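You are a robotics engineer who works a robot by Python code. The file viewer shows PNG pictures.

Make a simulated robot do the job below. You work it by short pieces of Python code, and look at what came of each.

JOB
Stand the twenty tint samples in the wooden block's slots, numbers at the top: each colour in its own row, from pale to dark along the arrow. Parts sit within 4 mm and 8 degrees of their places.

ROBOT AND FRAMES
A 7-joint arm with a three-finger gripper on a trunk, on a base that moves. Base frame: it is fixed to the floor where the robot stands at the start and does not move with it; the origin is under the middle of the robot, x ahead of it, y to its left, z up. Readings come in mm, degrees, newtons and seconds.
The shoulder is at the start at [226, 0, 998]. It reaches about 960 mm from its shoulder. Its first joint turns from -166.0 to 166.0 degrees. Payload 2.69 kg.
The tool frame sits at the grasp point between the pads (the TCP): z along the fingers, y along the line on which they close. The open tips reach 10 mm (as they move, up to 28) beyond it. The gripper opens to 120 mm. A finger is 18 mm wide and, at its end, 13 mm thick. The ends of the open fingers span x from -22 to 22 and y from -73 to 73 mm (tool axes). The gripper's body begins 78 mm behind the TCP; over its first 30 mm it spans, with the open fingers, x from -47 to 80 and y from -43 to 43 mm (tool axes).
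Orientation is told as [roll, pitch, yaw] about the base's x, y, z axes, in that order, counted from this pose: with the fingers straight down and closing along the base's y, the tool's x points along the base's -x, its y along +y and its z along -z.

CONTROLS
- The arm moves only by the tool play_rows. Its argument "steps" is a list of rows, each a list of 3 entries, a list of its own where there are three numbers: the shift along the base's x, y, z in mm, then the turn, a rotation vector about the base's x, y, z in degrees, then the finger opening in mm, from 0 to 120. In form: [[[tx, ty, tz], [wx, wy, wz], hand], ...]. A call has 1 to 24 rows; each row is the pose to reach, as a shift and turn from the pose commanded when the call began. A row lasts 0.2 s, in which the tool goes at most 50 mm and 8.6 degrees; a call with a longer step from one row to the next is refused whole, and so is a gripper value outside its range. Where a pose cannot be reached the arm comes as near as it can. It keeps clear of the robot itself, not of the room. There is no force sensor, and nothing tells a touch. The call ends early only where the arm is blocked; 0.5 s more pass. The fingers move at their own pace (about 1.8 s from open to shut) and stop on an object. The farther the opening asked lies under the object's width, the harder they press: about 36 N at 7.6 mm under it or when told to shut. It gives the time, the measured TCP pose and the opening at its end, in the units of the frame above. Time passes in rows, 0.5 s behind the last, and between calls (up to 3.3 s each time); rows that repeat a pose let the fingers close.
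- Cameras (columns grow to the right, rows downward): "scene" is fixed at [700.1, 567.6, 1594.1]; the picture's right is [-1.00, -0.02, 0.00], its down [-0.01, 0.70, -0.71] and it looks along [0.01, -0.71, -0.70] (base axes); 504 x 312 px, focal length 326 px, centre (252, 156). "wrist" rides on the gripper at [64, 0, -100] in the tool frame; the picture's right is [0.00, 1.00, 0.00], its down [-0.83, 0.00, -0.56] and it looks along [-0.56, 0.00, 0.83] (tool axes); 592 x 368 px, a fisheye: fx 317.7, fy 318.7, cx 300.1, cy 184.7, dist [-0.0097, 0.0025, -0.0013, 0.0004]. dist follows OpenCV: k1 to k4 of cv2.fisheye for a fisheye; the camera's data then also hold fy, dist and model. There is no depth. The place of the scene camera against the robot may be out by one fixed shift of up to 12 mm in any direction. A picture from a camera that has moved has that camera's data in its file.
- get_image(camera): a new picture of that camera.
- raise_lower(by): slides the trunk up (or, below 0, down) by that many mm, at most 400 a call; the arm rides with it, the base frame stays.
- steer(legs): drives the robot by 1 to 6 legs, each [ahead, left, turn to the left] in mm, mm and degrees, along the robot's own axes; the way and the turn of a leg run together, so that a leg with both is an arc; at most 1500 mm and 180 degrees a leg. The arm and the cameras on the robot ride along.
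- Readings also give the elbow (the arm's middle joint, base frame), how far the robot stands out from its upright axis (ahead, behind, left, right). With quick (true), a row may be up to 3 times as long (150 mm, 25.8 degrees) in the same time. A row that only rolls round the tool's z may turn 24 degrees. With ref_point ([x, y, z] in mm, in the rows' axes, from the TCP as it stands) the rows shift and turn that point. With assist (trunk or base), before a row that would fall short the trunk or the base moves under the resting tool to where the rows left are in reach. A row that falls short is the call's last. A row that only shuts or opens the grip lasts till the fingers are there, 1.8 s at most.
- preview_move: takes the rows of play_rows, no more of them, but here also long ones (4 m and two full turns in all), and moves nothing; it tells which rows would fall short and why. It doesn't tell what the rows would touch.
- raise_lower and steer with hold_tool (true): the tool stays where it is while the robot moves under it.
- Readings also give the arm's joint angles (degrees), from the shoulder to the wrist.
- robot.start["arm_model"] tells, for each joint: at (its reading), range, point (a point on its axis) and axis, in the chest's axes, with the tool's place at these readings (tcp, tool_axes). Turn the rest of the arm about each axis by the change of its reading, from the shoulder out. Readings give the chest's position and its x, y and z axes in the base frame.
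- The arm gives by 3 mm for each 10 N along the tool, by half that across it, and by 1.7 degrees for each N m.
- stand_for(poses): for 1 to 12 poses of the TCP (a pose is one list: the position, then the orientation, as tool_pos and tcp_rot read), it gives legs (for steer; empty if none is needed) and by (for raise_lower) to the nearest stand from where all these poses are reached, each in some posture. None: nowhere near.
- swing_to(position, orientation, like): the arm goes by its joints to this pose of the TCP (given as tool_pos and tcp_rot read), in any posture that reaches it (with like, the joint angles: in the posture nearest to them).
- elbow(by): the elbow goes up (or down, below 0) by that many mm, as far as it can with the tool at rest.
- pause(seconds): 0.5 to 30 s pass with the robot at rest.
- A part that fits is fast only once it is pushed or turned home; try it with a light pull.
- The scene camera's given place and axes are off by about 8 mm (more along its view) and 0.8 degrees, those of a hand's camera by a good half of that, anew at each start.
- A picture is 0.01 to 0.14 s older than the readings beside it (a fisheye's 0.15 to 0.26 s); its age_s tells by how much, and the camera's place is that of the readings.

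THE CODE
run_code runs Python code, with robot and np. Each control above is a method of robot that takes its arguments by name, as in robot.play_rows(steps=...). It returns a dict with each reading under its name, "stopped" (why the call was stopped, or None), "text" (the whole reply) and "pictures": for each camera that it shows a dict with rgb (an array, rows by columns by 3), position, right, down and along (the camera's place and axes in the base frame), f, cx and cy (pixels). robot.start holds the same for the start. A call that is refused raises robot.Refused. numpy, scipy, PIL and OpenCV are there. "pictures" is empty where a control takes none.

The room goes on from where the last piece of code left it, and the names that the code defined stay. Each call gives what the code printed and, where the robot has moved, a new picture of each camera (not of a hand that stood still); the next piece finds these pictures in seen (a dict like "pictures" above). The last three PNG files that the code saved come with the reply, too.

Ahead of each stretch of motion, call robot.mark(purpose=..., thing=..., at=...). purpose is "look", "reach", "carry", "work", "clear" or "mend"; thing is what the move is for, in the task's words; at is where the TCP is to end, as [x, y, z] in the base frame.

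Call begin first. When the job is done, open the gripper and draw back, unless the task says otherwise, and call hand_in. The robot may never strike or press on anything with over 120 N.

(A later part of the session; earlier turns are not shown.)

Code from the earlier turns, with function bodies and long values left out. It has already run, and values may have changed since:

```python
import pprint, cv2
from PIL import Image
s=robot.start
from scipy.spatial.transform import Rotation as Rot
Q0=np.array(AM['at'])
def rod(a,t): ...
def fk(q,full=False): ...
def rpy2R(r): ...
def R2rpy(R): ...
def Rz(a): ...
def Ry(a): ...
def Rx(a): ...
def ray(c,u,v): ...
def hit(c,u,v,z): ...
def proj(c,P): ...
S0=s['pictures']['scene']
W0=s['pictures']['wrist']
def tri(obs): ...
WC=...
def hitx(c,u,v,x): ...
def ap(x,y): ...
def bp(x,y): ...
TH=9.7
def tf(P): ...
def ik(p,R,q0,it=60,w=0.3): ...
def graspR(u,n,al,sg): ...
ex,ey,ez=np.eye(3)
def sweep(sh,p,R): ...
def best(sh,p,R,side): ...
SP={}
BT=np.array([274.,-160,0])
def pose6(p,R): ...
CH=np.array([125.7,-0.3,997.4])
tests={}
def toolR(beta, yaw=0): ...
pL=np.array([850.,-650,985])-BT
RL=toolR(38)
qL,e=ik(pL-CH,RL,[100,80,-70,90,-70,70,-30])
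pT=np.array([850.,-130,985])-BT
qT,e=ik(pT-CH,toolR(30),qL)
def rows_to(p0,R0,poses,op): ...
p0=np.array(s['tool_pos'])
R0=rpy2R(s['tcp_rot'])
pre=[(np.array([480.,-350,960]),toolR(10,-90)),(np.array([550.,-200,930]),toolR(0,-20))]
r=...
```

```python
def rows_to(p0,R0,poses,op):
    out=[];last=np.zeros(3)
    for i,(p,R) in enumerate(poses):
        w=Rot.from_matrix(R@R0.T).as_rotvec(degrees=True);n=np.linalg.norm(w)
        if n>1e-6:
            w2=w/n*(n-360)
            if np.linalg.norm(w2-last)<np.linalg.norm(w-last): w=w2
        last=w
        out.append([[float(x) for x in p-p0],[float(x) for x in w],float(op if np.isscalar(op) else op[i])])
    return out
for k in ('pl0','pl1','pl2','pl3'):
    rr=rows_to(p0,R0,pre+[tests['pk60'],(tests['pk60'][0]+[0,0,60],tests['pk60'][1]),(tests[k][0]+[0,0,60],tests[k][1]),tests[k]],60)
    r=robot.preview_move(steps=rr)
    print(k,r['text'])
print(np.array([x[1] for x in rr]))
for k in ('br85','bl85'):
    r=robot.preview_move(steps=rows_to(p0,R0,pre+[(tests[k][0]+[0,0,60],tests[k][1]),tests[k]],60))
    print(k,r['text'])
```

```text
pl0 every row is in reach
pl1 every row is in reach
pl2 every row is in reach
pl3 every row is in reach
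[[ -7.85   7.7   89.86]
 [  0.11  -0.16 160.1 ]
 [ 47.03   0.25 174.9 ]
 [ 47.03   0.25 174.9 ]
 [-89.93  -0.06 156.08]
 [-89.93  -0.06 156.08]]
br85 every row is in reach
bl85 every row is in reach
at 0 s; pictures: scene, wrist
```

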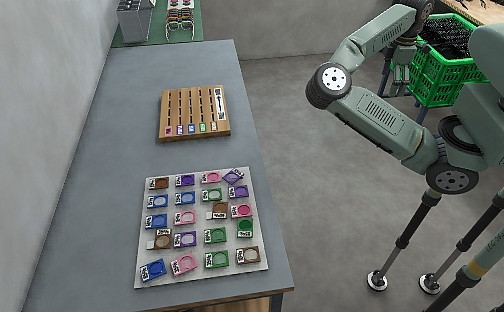

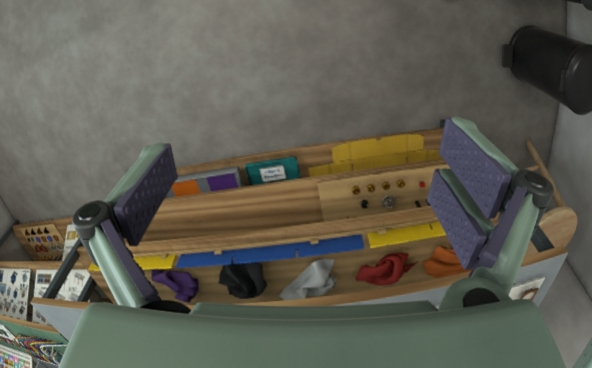

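```python
def gpose(k,al,dz=0):
    c,u=SP[k];R=graspR(u,ez,al,1);return (c+u*12-R[:,2]*20-BT+[0,0,dz],R)
def ppose(x,y,al,dz=0):
    R=graspR(ez,-ex,al,1);return (np.array([x,y,828.+dz])-20*R[:,2]-BT,R)
for al in (20,30):
  for k,(x,y) in [('pu35',(913,-655)),('gr85',(827,-775)),('br60',(784,-715)),('br35',(784,-655)),('br15',(784,-595)),('br85',(784,-775))]:
    rr=rows_to(p0,R0,pre+[gpose(k,al,50),gpose(k,al),gpose(k,al,50),(np.array([560.,-300,900]),toolR(20)),ppose(x,y,al,60),ppose(x,y,al)],60)
    print(al,k,robot.preview_move(steps=rr)['text'])
for z in (940,985):
  for b in (25,38):
    rr=rows_to(p0,R0,[(np.array([430.,-430,980]),toolR(10,-90)),(np.array([850.,-650,z])-BT,toolR(b)),(np.array([850.,-130,z])-BT,toolR(b-15)),gpose('pk15',25,50)],60)
    print(z,b,robot.preview_move(steps=rr)['text'])
```

```text
20 pu35 would fall short: row 3, 4, 5 (row 3: joint 4 at its end (1 is at the shoulder); short by 9.0 mm and 7.0 degrees; another posture of the arm reaches the last pose; with assist the robot looks for a place from which the rows are in reach)
20 gr85 every row is in reach
20 br60 every row is in reach
20 br35 every row is in reach
20 br15 every row is in reach
20 br85 every row is in reach
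30 pu35 would fall short: row 3, 4, 5 (row 3: joint 4 at its end (1 is at the shoulder); short by 11.0 mm and 8.0 degrees; another posture of the arm reaches the last pose; with assist the robot looks for a place from which the rows are in reach)
30 gr85 every row is in reach
30 br60 every row is in reach
30 br35 every row is in reach
30 br15 every row is in reach
30 br85 every row is in reach
940 25 every row is in reach
940 38 every row is in reach
985 25 every row is in reach
985 38 every row is in reach
at 0 s; pictures: scene, wrist
```

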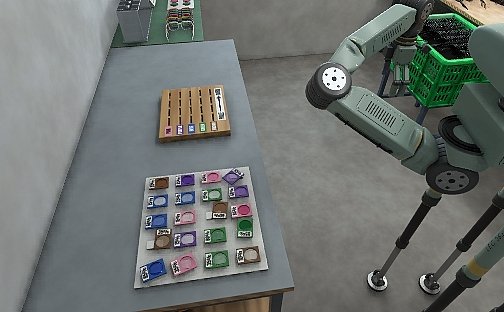

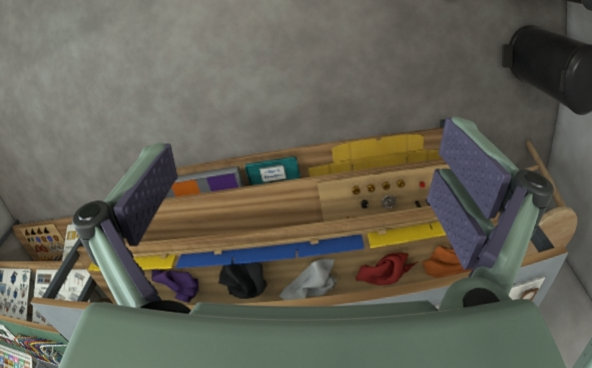

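```python
for bt in ([270.,-130,0],[265.,-115,0]):
  BT=np.array(bt)
  for al in (20,32):
    for k,(x,y) in [('pu35',(913,-655)),('pk85',(956,-775)),('bl85',(870,-775)),('gr85',(827,-775)),('br15',(784,-595)),('br85',(784,-775))]:
        rr=rows_to(p0,R0,pre+[gpose(k,al,50),gpose(k,al),gpose(k,al,50),(np.array([560.,-330,900]),toolR(20)),ppose(x,y,al,60),ppose(x,y,al)],60)
        print(bt,al,k,robot.preview_move(steps=rr)['text'][:150])
```

```text
[270.0, -130, 0] 20 pu35 would fall short: row 4 (row 4: joint 4 at its end (1 is at the shoulder); short by 10.0 mm and 0.0 degrees; another posture of the arm reaches the la
[270.0, -130, 0] 20 pk85 every row is in reach
[270.0, -130, 0] 20 bl85 every row is in reach
[270.0, -130, 0] 20 gr85 every row is in reach
[270.0, -130, 0] 20 br15 every row is in reach
[270.0, -130, 0] 20 br85 every row is in reach
[270.0, -130, 0] 32 pu35 every row is in reach
[270.0, -130, 0] 32 pk85 every row is in reach
[270.0, -130, 0] 32 bl85 every row is in reach
[270.0, -130, 0] 32 gr85 every row is in reach
[270.0, -130, 0] 32 br15 every row is in reach
[270.0, -130, 0] 32 br85 every row is in reach
[265.0, -115, 0] 20 pu35 every row is in reach
[265.0, -115, 0] 20 pk85 every row is in reach
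[265.0, -115, 0] 20 bl85 every row is in reach
[265.0, -115, 0] 20 gr85 every row is in reach
[265.0, -115, 0] 20 br15 every row is in reach
[265.0, -115, 0] 20 br85 every row is in reach
[265.0, -115, 0] 32 pu35 every row is in reach
[265.0, -115, 0] 32 pk85 every row is in reach
[265.0, -115, 0] 32 bl85 every row is in reach
[265.0, -115, 0] 32 gr85 every row is in reach
[265.0, -115, 0] 32 br15 every row is in reach
[265.0, -115, 0] 32 br85 every row is in reach
at 0 s; pictures: scene, wrist
```

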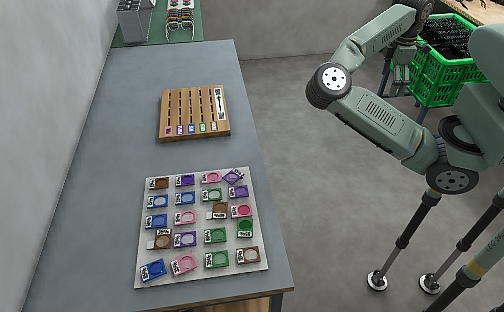

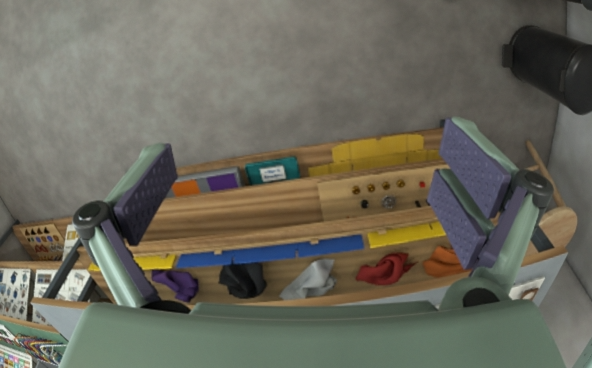

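```python
BT=np.array([266.,-117,0])
tgt=Rz(TH)@BT;x0,y0,h0=s['robot x, y, heading']
dth=TH-h0;d=Rz(-h0-dth/2)@(tgt-[x0,y0,0]);d=d/np.sinc(np.radians(dth)/2/np.pi)
print(tgt,d,dth)
endp=Rz(TH)@(np.array(s['tool_pos'])+BT)
robot.mark(purpose='reach',thing='tint samples on the tray',at=[float(x) for x in endp])
r=robot.steer(legs=[[float(d[0]),float(d[1]),float(dth)]])
print(r['text'])
```

```text
[281.91 -70.51   0.  ] [272.7  -94.45   0.  ] 9.799999999999999
t: 2.2
tool_pos: [611.5, -385.5, 1008.0]
tcp_rot: [0.0, 0.0, 9.8]
opening: 120.1
joint angles: [18.7, 109.9, 62.2, 115.6, 59.1, 104.4, 36.8]
elbow: [826.1, -115.2, 1134.1]
trunk travel left (down, up): [-575.0, 38.0]
robot x, y, heading: [279.9, -69.8, 10.0]
stands out: [603.0, 306.0, 306.0, 448.0]
chest position: [403.3, -49.9, 998.5]
chest axes: [[0.9854, 0.1703, -0.0002], [-0.1703, 0.9854, 0.0001], [0.0002, -0.0001, 1.0]]
at 2 s; pictures: scene, wrist
```

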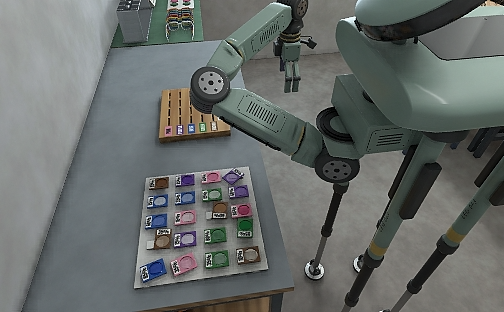

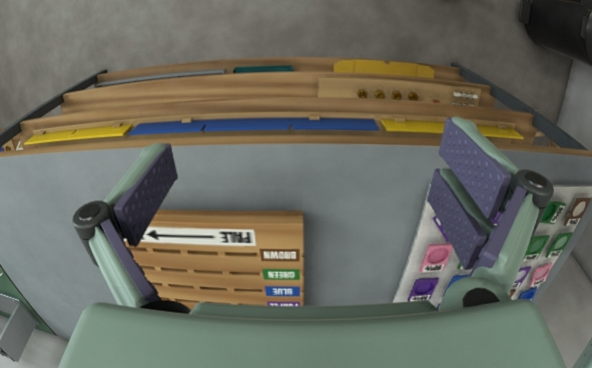

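```python
from scipy.spatial.transform import Slerp, RotationSpline
from scipy.interpolate import CubicSpline
import pickle
RT=Rz(TH)
def meas(r): return RT.T@np.array(r['tool_pos']),RT.T@rpy2R(r['tcp_rot'])
class St: pass
st=St();st.p,st.R=meas(r);st.op=120.;st.r=r
VIEWS={}
def camT(c):
    d=dict(c)
    for k in ('position','right','down','along'): d[k]=RT.T@np.array(c[k])
    return d
def snap(name,r=None,cam='wrist'):
    g=robot.get_image(camera=cam);c=camT(g['pictures'][cam])
    c['tp'],c['tR']=meas(st.r);c['cp'],c['cR']=st.p.copy(),st.R.copy();c['op']=st.r['opening'];c['q']=st.r['joint angles'];c['txt']=g['text']
    VIEWS[name]=c;return c
def mark(purpose,thing,p): robot.mark(purpose=purpose,thing=thing,at=[float(x) for x in RT@np.asarray(p)])
def send(poses,ops,prev=False):
    rr=rows_to(RT@st.p,RT@st.R,[(RT@p,RT@R) for p,R in poses],ops)
    if prev: return robot.preview_move(steps=rr)['text']
    r=robot.play_rows(steps=rr);st.r=r
    st.p,st.R=poses[-1][0].copy(),poses[-1][1].copy();st.op=float(ops if np.isscalar(ops) else ops[-1])
    if r['stopped'] or 'short' in r['text']: print('!!',r['text'])
    return r
def err():
    p,R=meas(st.r);return (p-st.p).round(2),Rot.from_matrix(R@st.R.T).as_rotvec(degrees=True).round(2)
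def show(c,fn,sc=3,box=None,pts=None):
    im=Image.fromarray(c['rgb'])
    if box is None: box=(0,0,im.width,im.height)
    box=tuple(int(round(x)) for x in box)
    im=im.crop(box).resize(((box[2]-box[0])*sc,(box[3]-box[1])*sc),Image.BICUBIC);a=np.array(im)
    if pts is not None:
        for L in pts:
            L=(np.asarray(L)-box[:2]+.5)*sc-.5
            if len(L)==1: cv2.circle(a,tuple(int(x) for x in L[0]),2,(255,0,0),-1)
            else: cv2.polylines(a,[np.round(L*16).astype(np.int32)],True,(255,0,0),1,cv2.LINE_AA,4)
    if fn: Image.fromarray(a).save(fn)
    return a
def lin(pa,Ra,pb,Rb,n):
    sl=Slerp([0,1],Rot.from_matrix([Ra,Rb]));return [(pa+(pb-pa)*t,sl(t).as_matrix()) for t in np.arange(1,n+1)/n]
print(st.p)
Pa=np.array([740.,-590,975]);Ra=toolR(15,-90)
Pb=np.array([850.,-660,945]);Rb=toolR(38)
A=lin(st.p,st.R,Pa,Ra,12);B=lin(Pa,Ra,Pb,Rb,13)
print(send(A[1::2]+B[::2],120,True))
```

```text
[ 537.81 -483.02 1008.  ]
every row is in reach
at 2 s; pictures: scene, wrist
```

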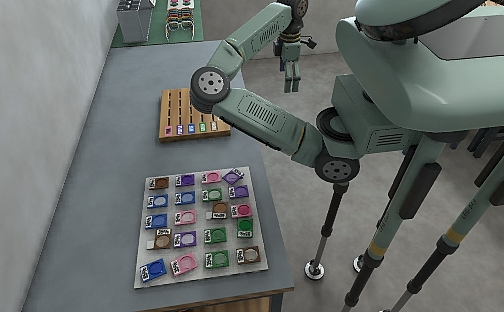

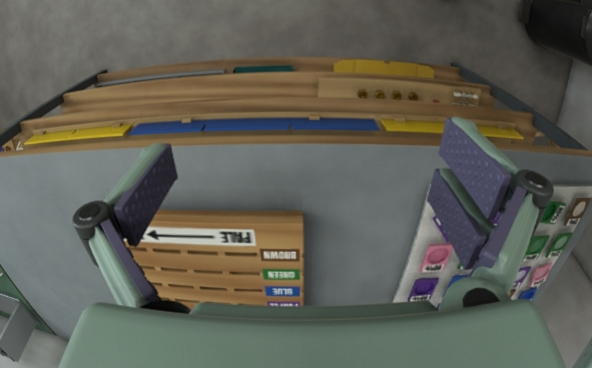

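```python
c=snap('v0');print(c['txt'])
Pa=np.array([790.,-610,965]);Ra=toolR(15,-90)
A=lin(st.p,st.R,Pa,Ra,12);B=lin(Pa,Ra,Pb,Rb,13)
mark('look','slots of the wooden block, on the way to the samples',Pb)
r=send(A,120);print(r['text'],err());c=snap('v1');show(c,'a.png',2)
r=send(B,120);print(r['text'],err());c=snap('v2');show(c,'b.png',3)
```

```text
taken
t: 5.6
tool_pos: [881.7, -468.8, 965.8]
tcp_rot: [-0.2, 14.9, 99.6]
opening: 120.1
joint angles: [8.0, 108.0, 79.0, 89.4, 74.8, 86.0, -10.5]
elbow: [844.0, -55.8, 1114.7]
joints allow a turn about the tool's z of: [180.0, -160.0]
trunk travel left (down, up): [-575.0, 38.0]
robot x, y, heading: [280.3, -73.8, 9.8]
stands out: [624.0, 306.0, 306.0, 547.0]
chest position: [403.7, -49.9, 998.5]
chest axes: [[0.9854, 0.1704, 0.0], [-0.1704, 0.9854, 0.0], [0.0, 0.0, 1.0]] (array([ 0.11, -0.65,  0.8 ]), array([ 0.1 , -0.19, -0.05]))
t: 8.8
tool_pos: [948.1, -507.3, 945.2]
tcp_rot: [0.1, 38.1, -170.1]
opening: 120.1
joint angles: [27.8, 110.5, 94.8, 79.6, 106.0, 99.3, -103.5]
elbow: [814.6, -170.8, 1122.1]
joints allow a turn about the tool's z of: [270.0, -70.0]
trunk travel left (down, up): [-575.0, 38.0]
robot x, y, heading: [280.3, -73.7, 9.8]
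stands out: [608.0, 306.0, 306.0, 626.0]
chest position: [404.0, -50.0, 999.1]
chest axes: [[0.9854, 0.1704, 0.0], [-0.1704, 0.9854, 0.0001], [0.0, -0.0001, 1.0]] (array([-0.93,  0.21,  0.2 ]), array([-0.08, -0.1 ,  0.14]))
at 9 s; pictures: scene, wrist, a.png, b.png
```

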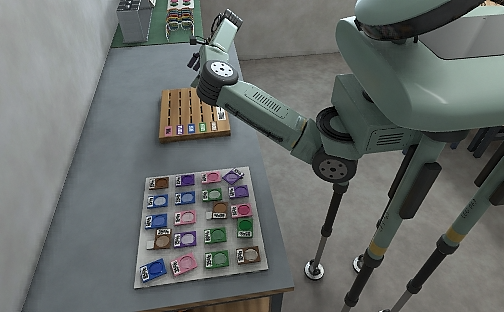

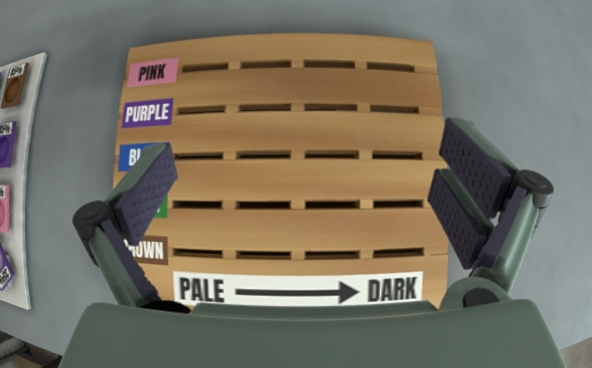

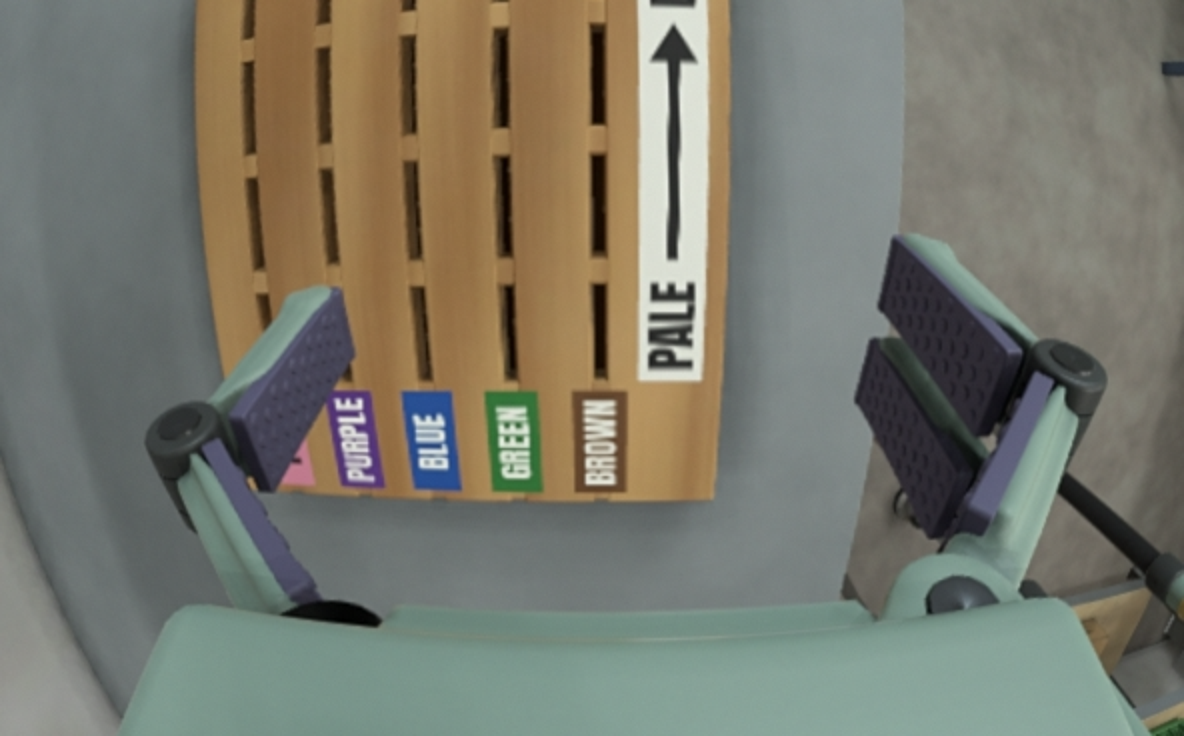

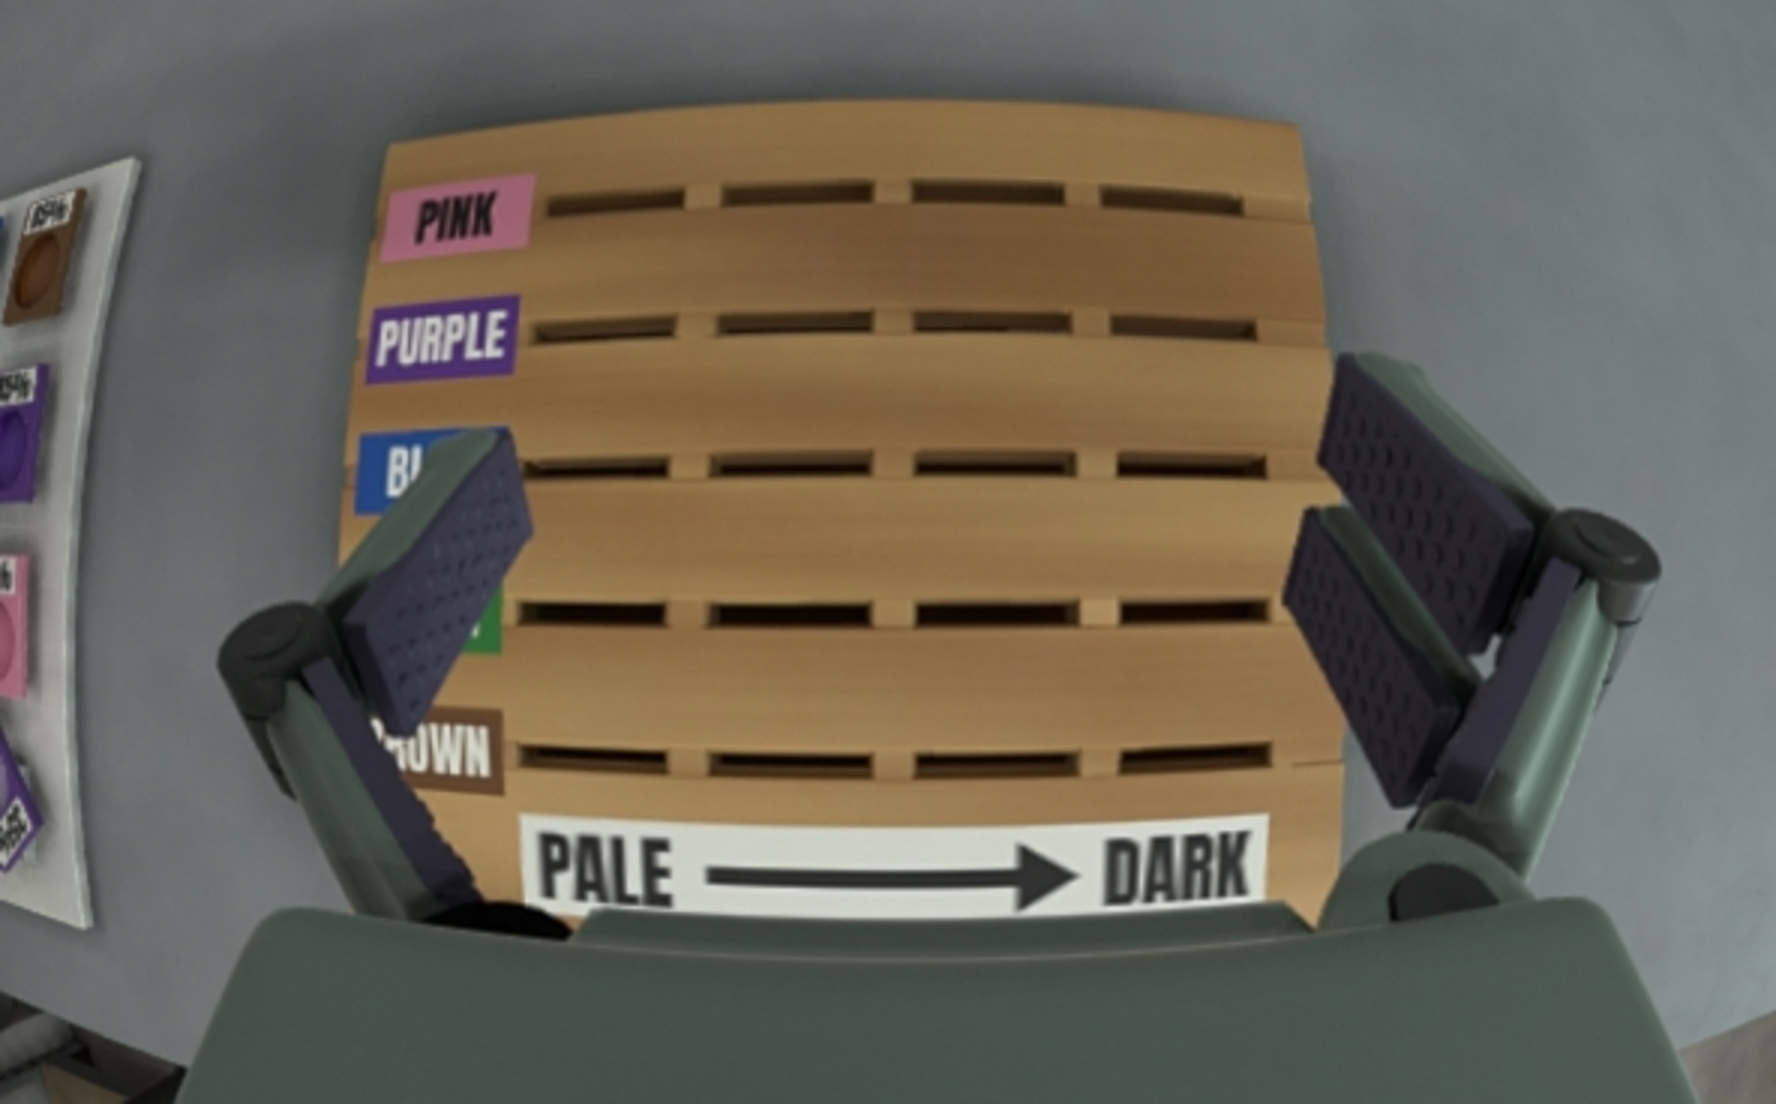

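```python
def snapn(name,n=4,cam='wrist'):
    ims=[]
    for i in range(n):
        c=snap(name,cam=cam);ims.append(c['rgb'].astype(float))
    c['avg']=np.mean(ims,0);c['rgb']=np.round(c['avg']).astype(np.uint8);c['sd']=np.std(ims,0).mean()
    return c
c=snapn('v2',6);print(c['sd'])
show(c,'c.png',8,(160,130,330,270))
Pc=np.array([835.,-150,965]);Rc=toolR(22)
mark('look','numbers on the tint samples, on the way to the first one',Pc)
r=send(lin(st.p,st.R,Pc,Rc,12),120);print(r['text'],err());c=snapn('v3',6);show(c,'a.png',3)
```

```text
4.706025438992685
t: 11.7
tool_pos: [847.3, -7.9, 963.8]
tcp_rot: [0.1, 22.4, -170.5]
opening: 120.1
joint angles: [-66.4, 102.6, 56.3, 139.4, 77.8, 96.0, -76.6]
elbow: [614.1, 294.5, 1095.2]
joints allow a turn about the tool's z of: [250.0, -100.0]
trunk travel left (down, up): [-575.0, 38.0]
robot x, y, heading: [280.3, -73.8, 9.8]
stands out: [605.0, 306.0, 370.0, 306.0]
chest position: [404.7, -49.1, 997.5]
chest axes: [[0.9854, 0.1702, -0.0003], [-0.1702, 0.9854, 0.0002], [0.0003, -0.0002, 1.0]] (array([-1.14, -0.55, -1.2 ]), array([-0.09, -0.4 , -0.24]))
at 12 s; pictures: scene, wrist, c.png, a.png
```

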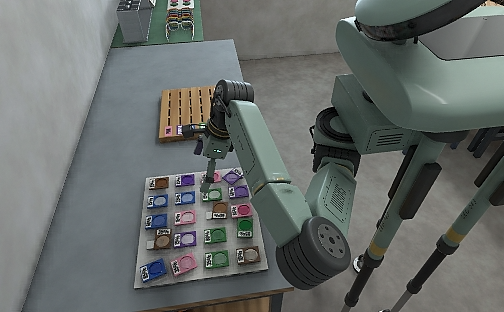

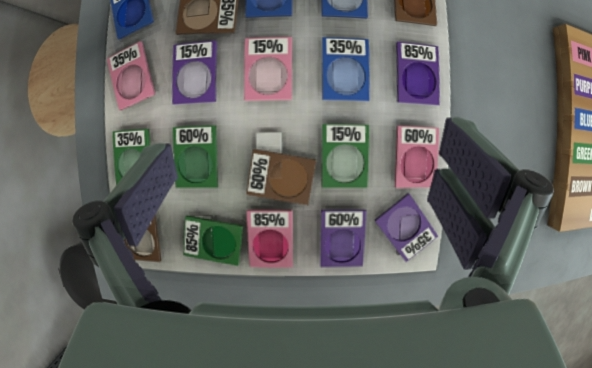

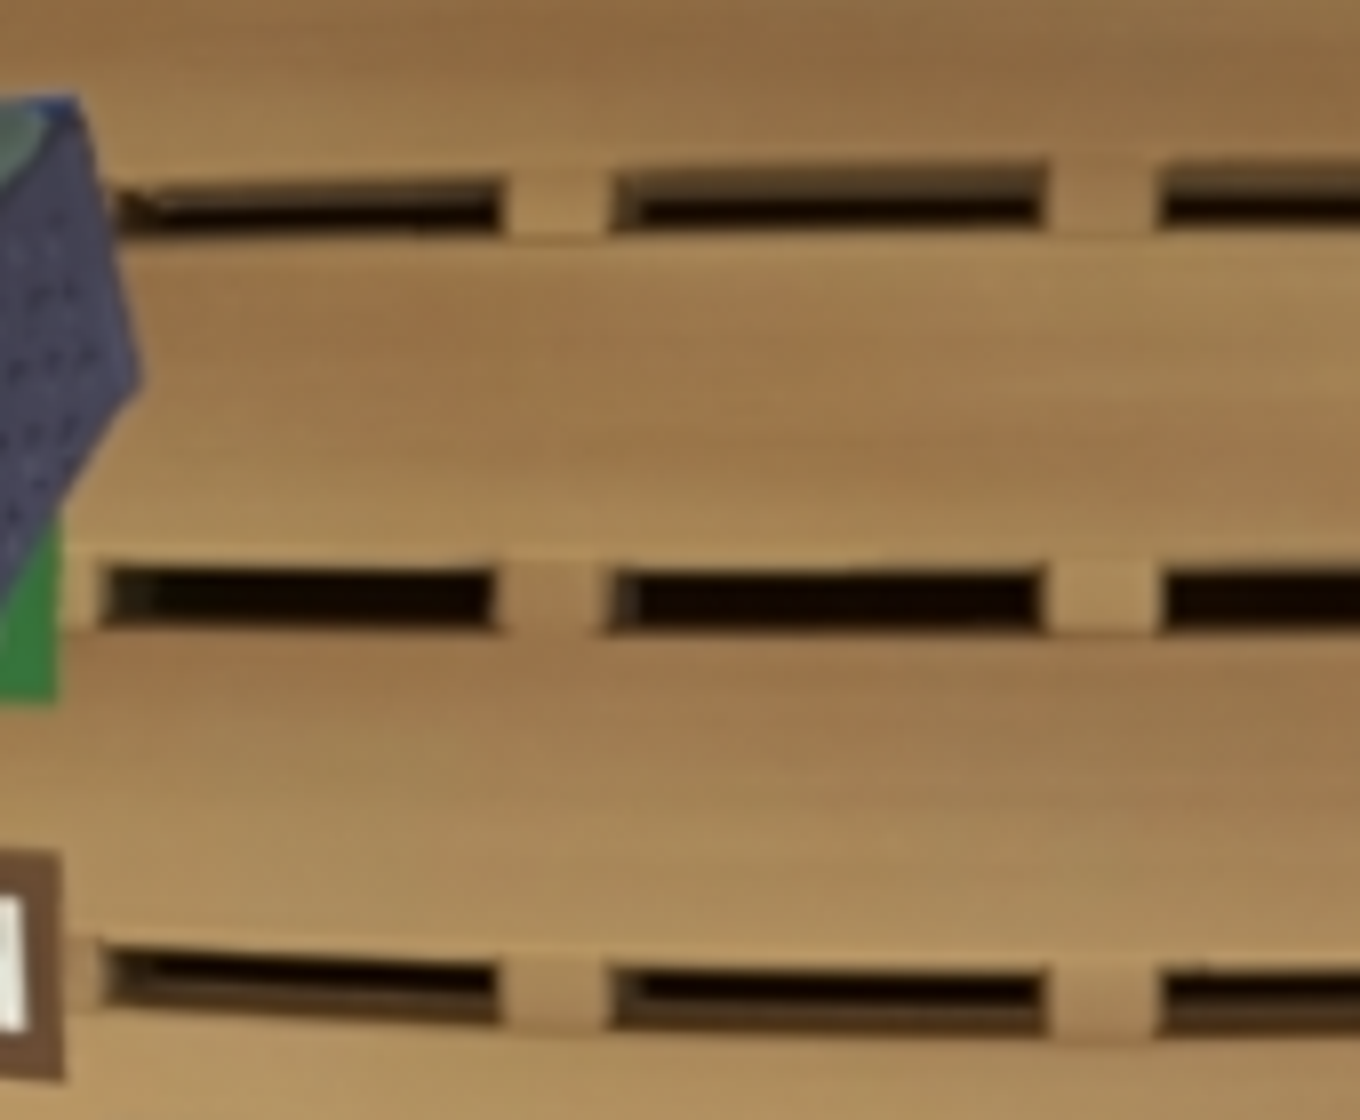

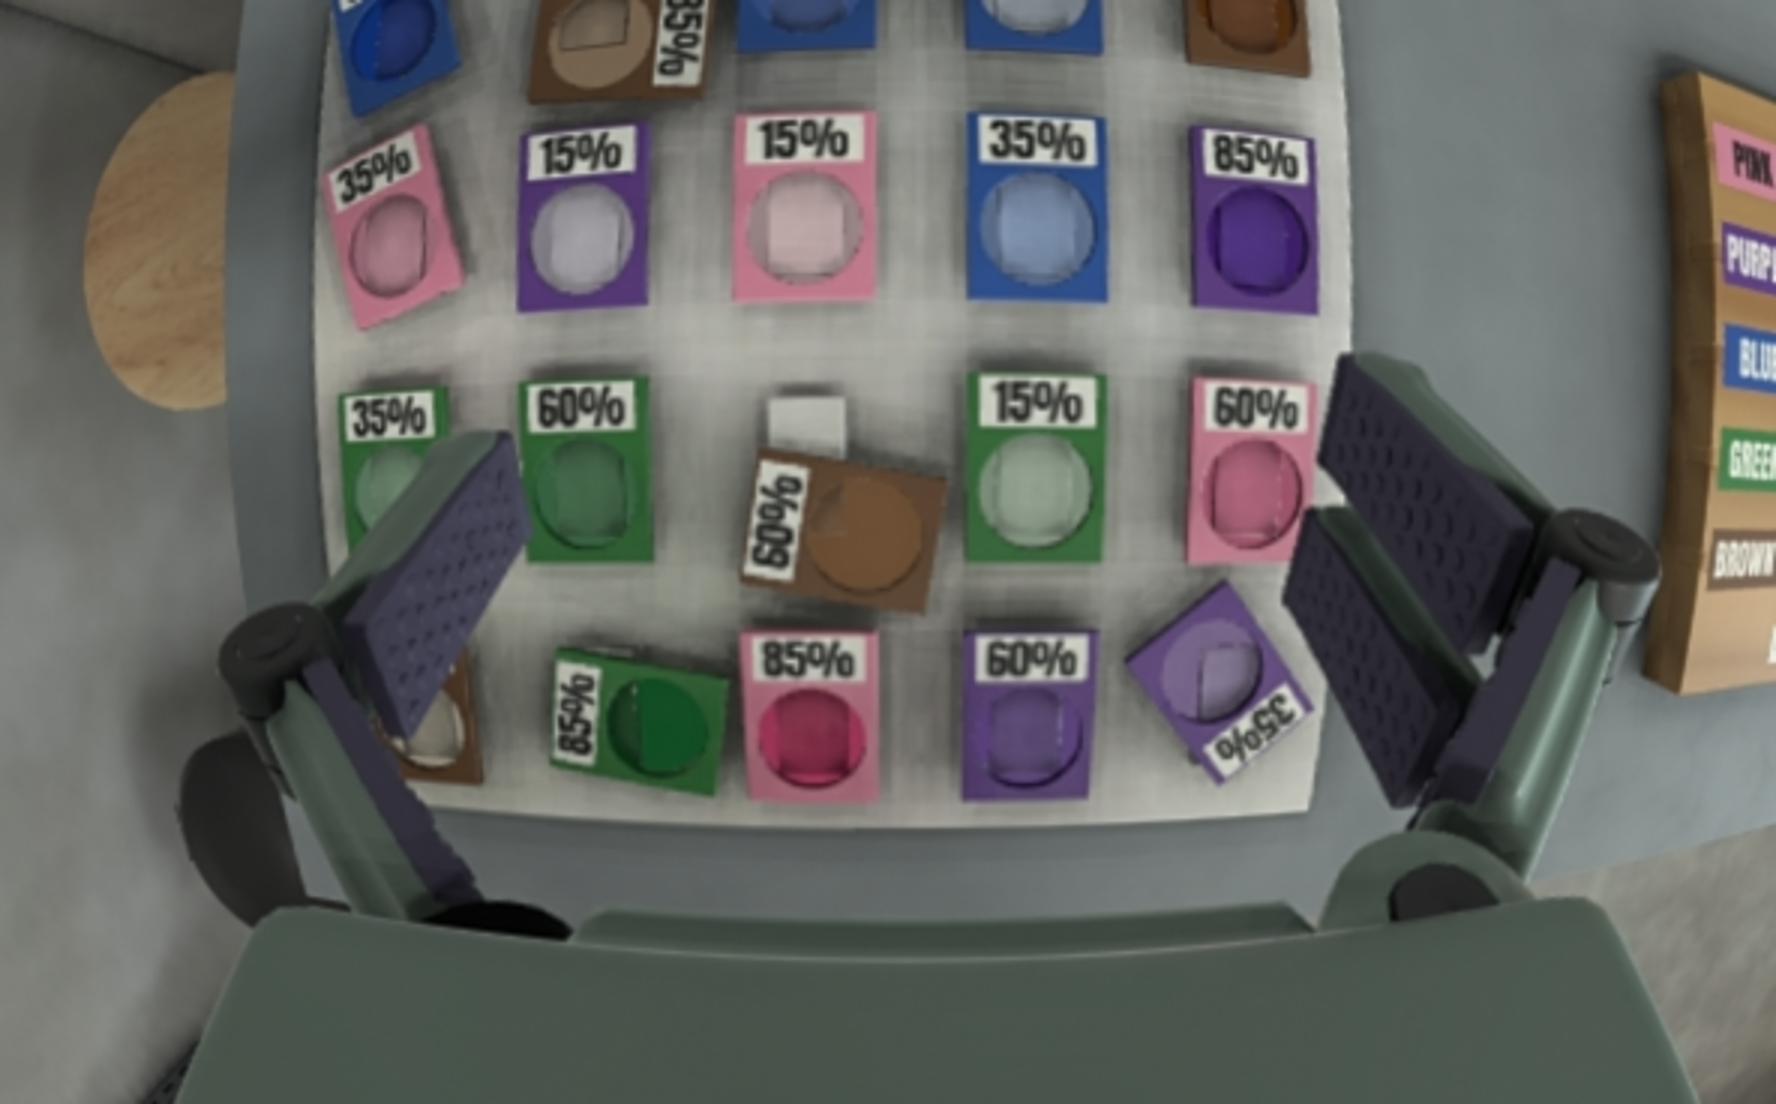

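```python
np.set_printoptions(precision=3,suppress=True,linewidth=160)
for k,c in VIEWS.items():
    Rc_=np.stack([c['right'],c['down'],c['along']],1)
    print(k,c['tR'].T@(c['position']-c['tp']),Rot.from_matrix(c['tR'].T@Rc_@np.stack([WC['right'],WC['down'],WC['along']],1).T).as_rotvec(degrees=True),c['age_s'])
g=robot.get_image(camera='wrist');print({k:v for k,v in g.items() if k!='pictures'},{k:v for k,v in g['pictures']['wrist'].items() if k!='rgb'})
show(VIEWS['v3'],'a.png',10,(170,115,330,275));show(VIEWS['v3'],'b.png',10,(310,115,450,275))
c=snapn('s1',8,'scene');show(c,'c.png',9,(125,160,275,295))
```

```text
v0 [ 63.932   0.591 -97.3  ] [ 0.041  0.042 -0.254] 0.221
v1 [ 62.553  -1.393 -98.317] [ 0.178  0.016 -0.295] 0.229
v2 [ 64.892   0.244 -99.067] [-0.061  0.201 -0.281] 0.242
v3 [ 64.831  -0.684 -99.18 ] [-0.118 -0.114 -0.213] 0.238
{'stopped': None, 'text': 'taken', 'taken': ''} {'position': array([ 869. ,   -3.4, 1080.2]), 'right': array([ 0.167, -0.986,  0.005]), 'down': array([-0.966, -0.163,  0.199]), 'along': array([-0.195, -0.038, -0.98 ]), 'f': 317.7, 'cx': 300.1, 'cy': 184.7, 'fy': 318.7, 'dist': array([-0.01 ,  0.003, -0.001,  0.   ]), 'model': 'fisheye', 'age_s': 0.238}
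at 12 s; pictures: a.png, b.png, c.png
```

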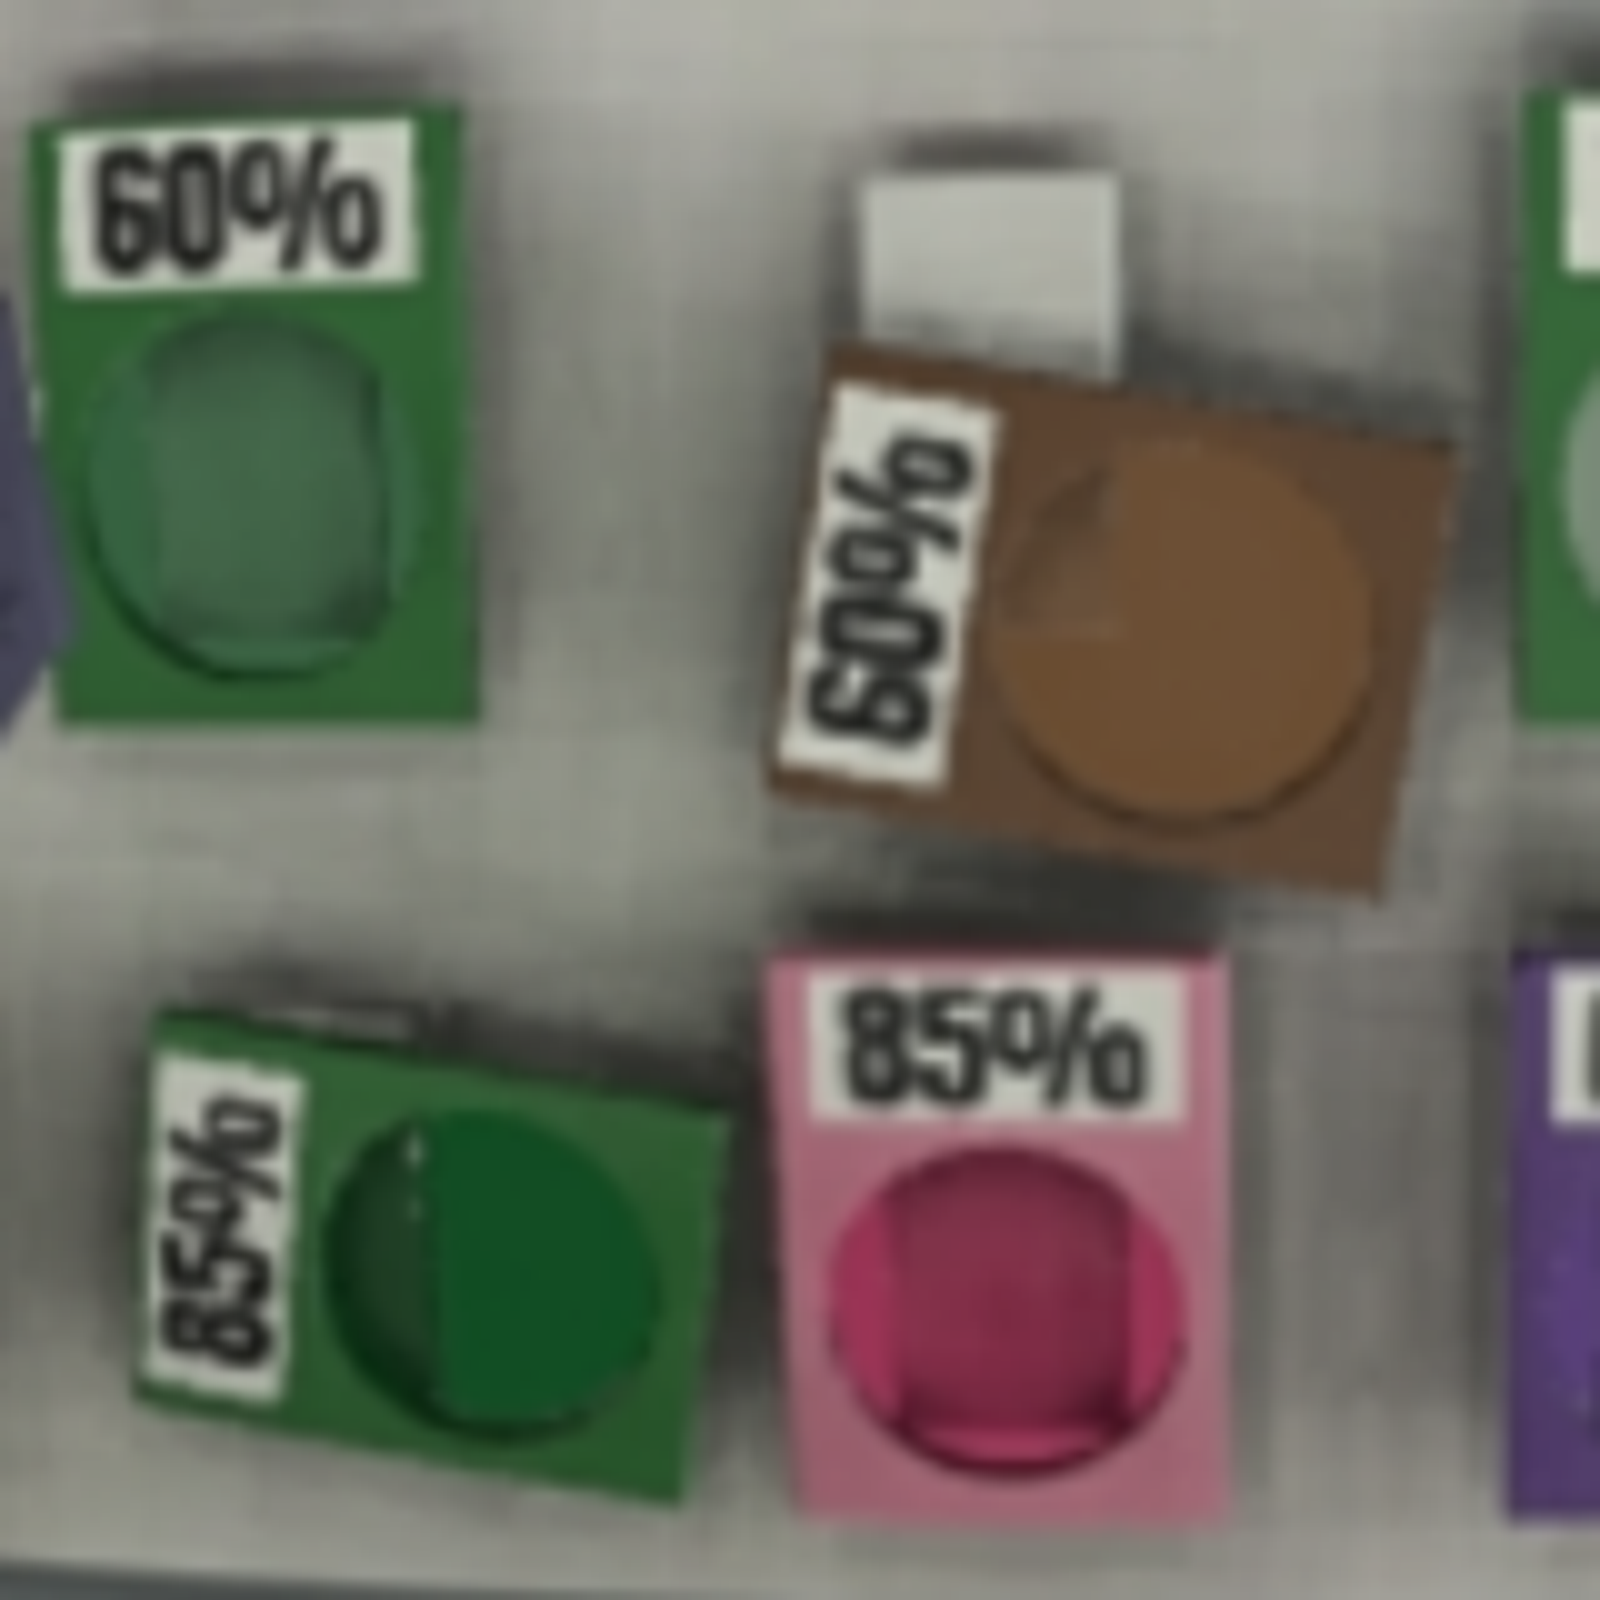

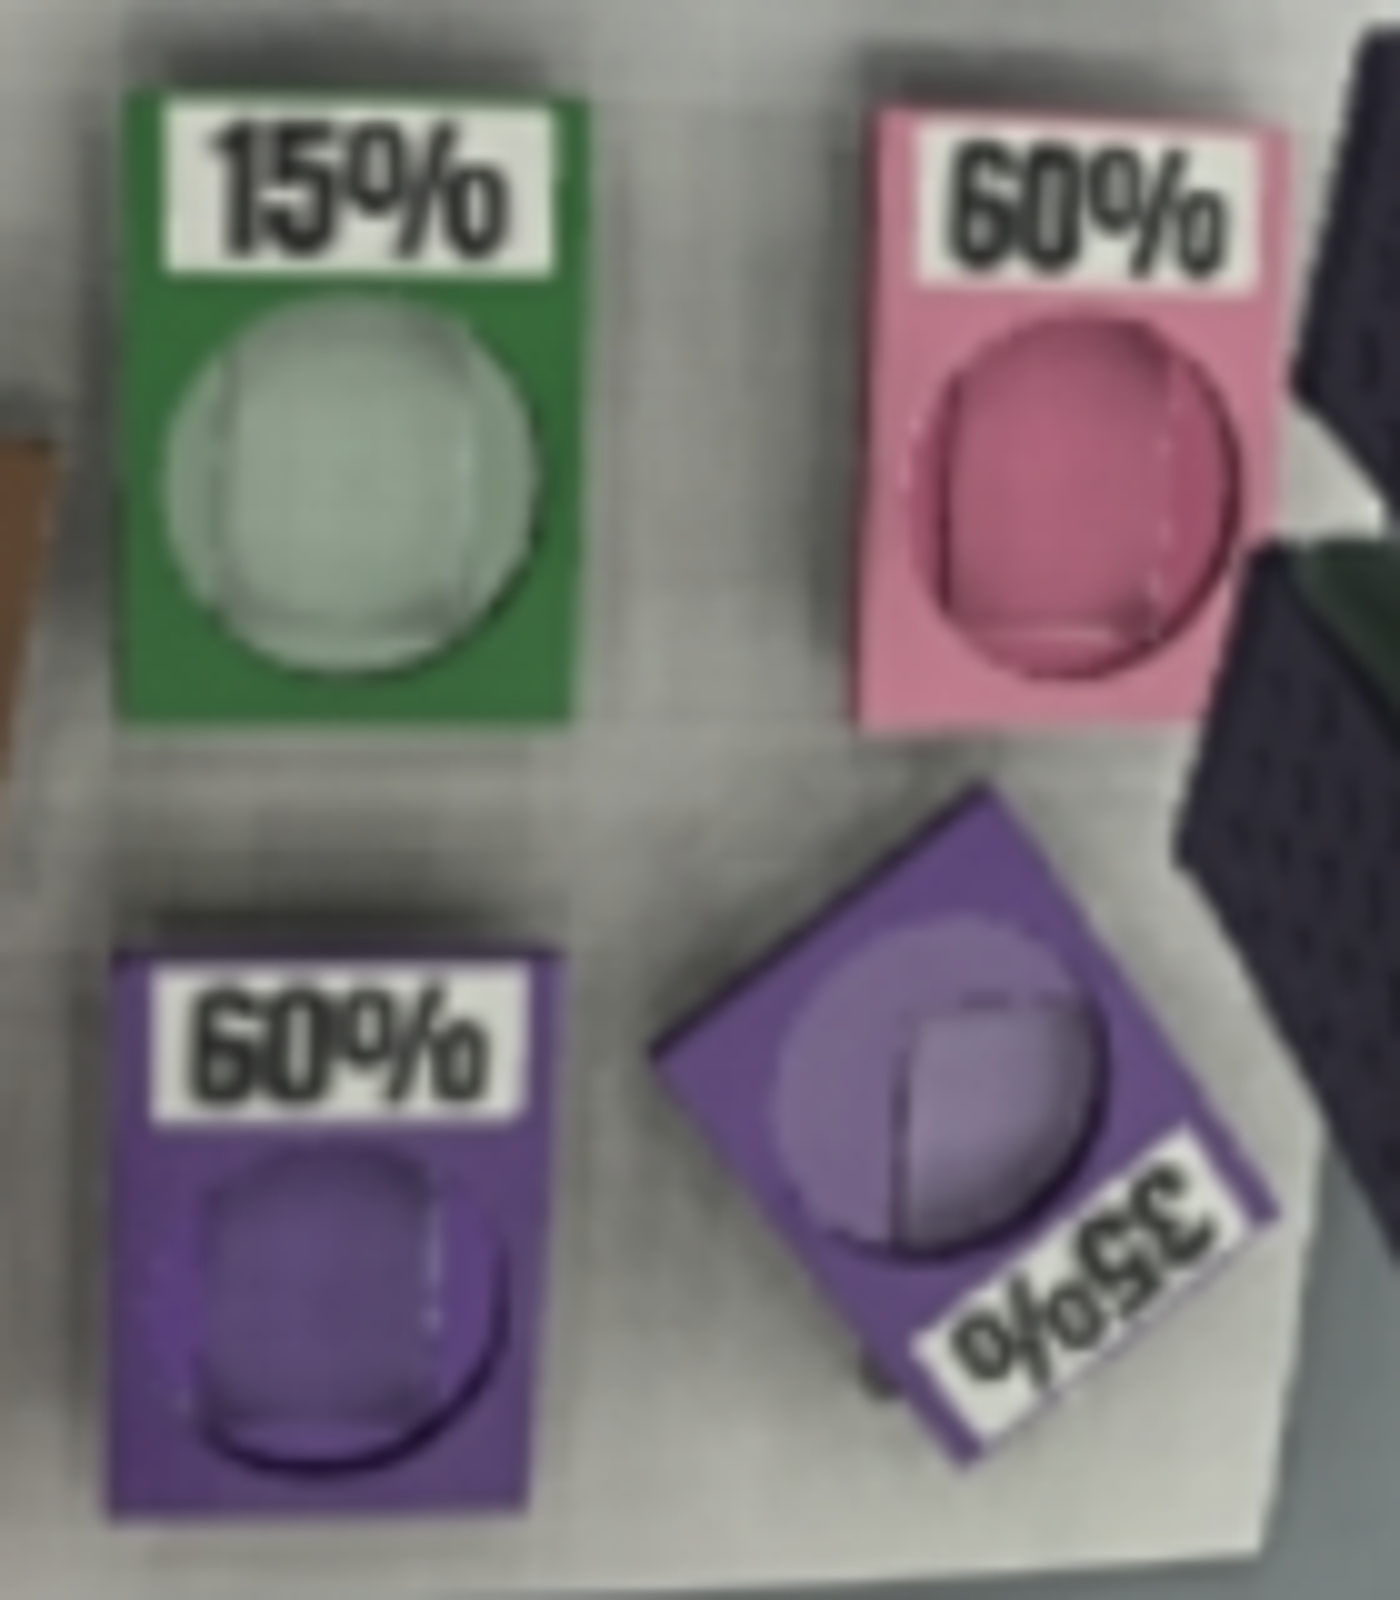

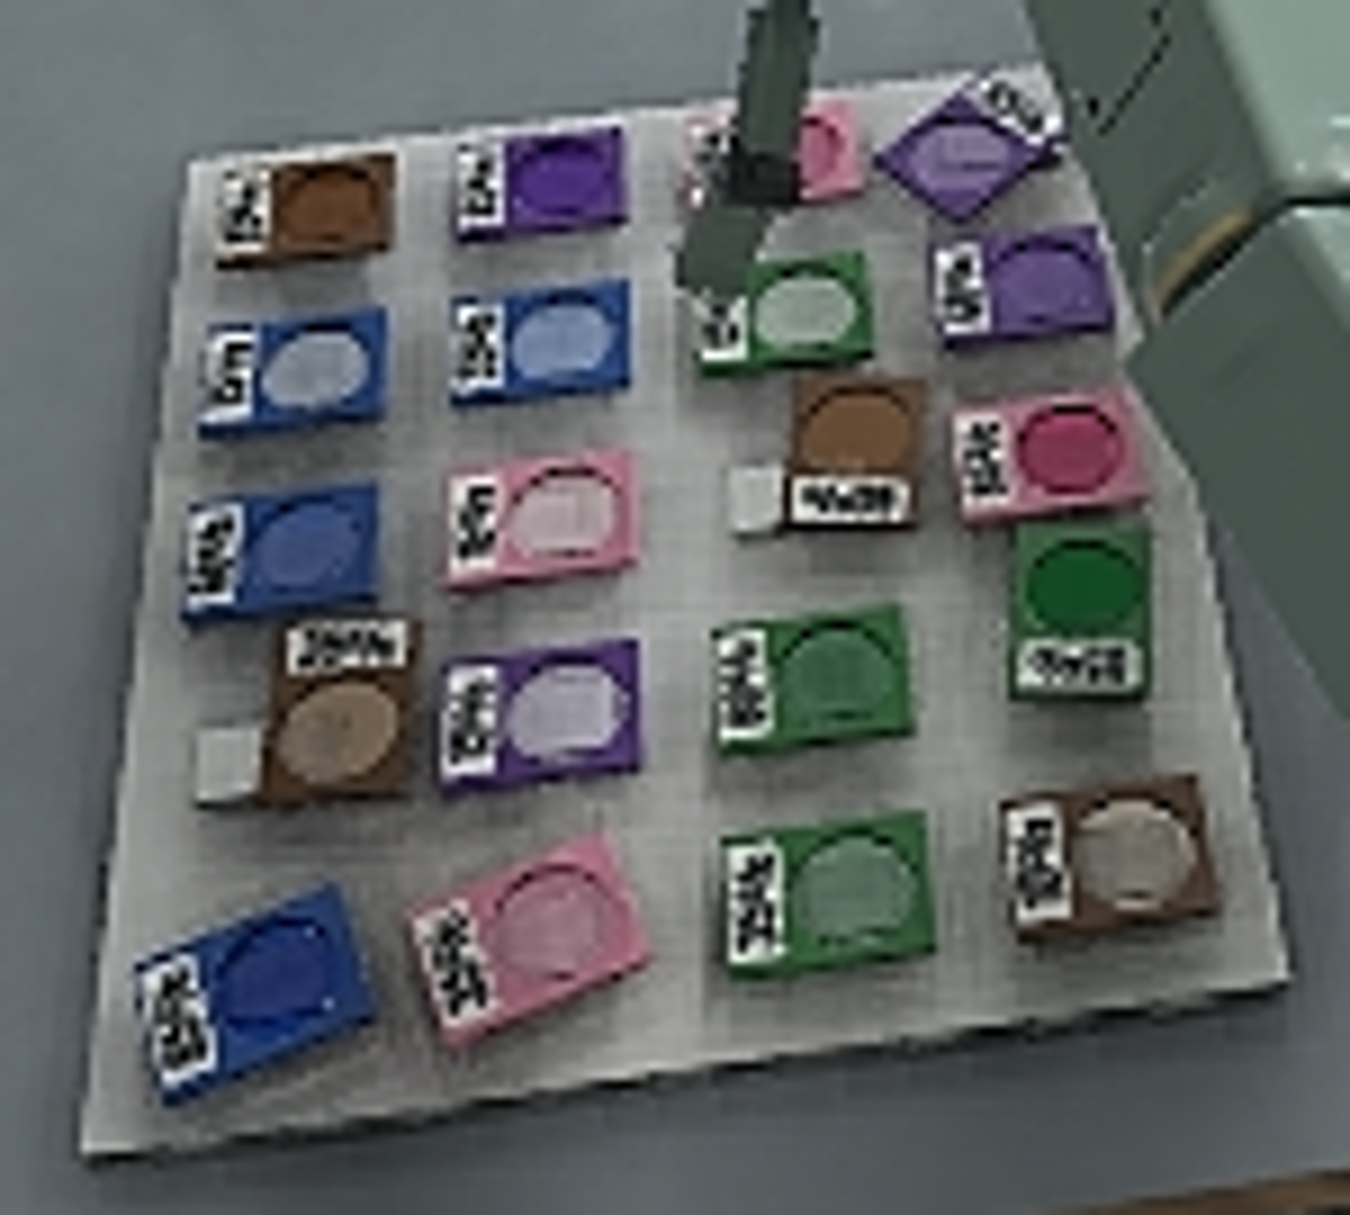

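```python
VIEWS['s0']=camT(S0);VIEWS['w0']=camT(W0)
def p3(x,y): return (x/3-.5,y/3-.5)
def p2(x,y): return (x/2-.5,y/2-.5)
show(VIEWS['v0'],'a.png',6,(120,190,320,320));show(VIEWS['v3'],'b.png',10,(530,10,592,240));show(VIEWS['v2'],'c.png',5,(0,40,180,320))
V=VIEWS
print(tri([(V['v1'],*p2(702,380)),(V['v2'],*p3(520,815))]))
print(tri([(V['v1'],*p2(625,392)),(V['v2'],*p3(503,795))]))
print(tri([(V['v1'],*p2(485,392)),(V['v2'],*p3(502,653))]))
print(tri([(V['v1'],*p2(370,391)),(V['v2'],*p3(512,378))]))
print(tri([(V['v1'],*p2(674,24)),(V['v2'],*p3(1077,877))]))
print(tri([(V['v3'],*p3(1697,73)),(V['v2'],*p3(390,145))]))
print(tri([(V['v3'],*p3(1308,810)),(V['v2'],*p3(84,925))]))
print(tri([(V['v3'],*p3(1222,783)),(V['v2'],*p3(5,872))]))
print(tri([(V['v3'],*p3(1308,75)),(V['v2'],*p3(57,320))]))
print(tri([(V['v3'],*p3(1318,313)),(V['v2'],*p3(33,500))]))
```

```text
(array([ 702.311, -421.799,  474.874]), [array([-5.8,  4.2]), array([4.4, 6. ])])
(array([ 779.014, -521.808,  749.862]), [array([ 0., -0.]), array([-0., -0.])])
(array([ 833.385, -567.356,  861.365]), [array([ 1.2, -4.8]), array([-5. , -1.3])])
(array([ 928.928, -517.76 ,  742.421]), [array([-0. ,  0.2]), array([0.1, 0.1])])
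(array([ 756.277, -719.582,  751.48 ]), [array([ 0.3, -1.3]), array([-1.3, -0.2])])
(array([1001.658, -479.633,  793.269]), [array([ 0.6, -2. ]), array([0. , 2.6])])
(array([ 696.866, -307.191,  771.584]), [array([-0. , -2.9]), array([-0.5,  2.4])])
(array([ 716.341, -264.348,  784.658]), [array([-0. , -2.3]), array([-0.4,  1.7])])
(array([ 961.734, -289.358,  780.521]), [array([ 0.1, -1. ]), array([0. , 0.8])])
(array([ 880.091, -290.409,  780.925]), [array([ 0.2, -2.8]), array([-0.1,  2.2])])
at 12 s; pictures: a.png, c.png
```

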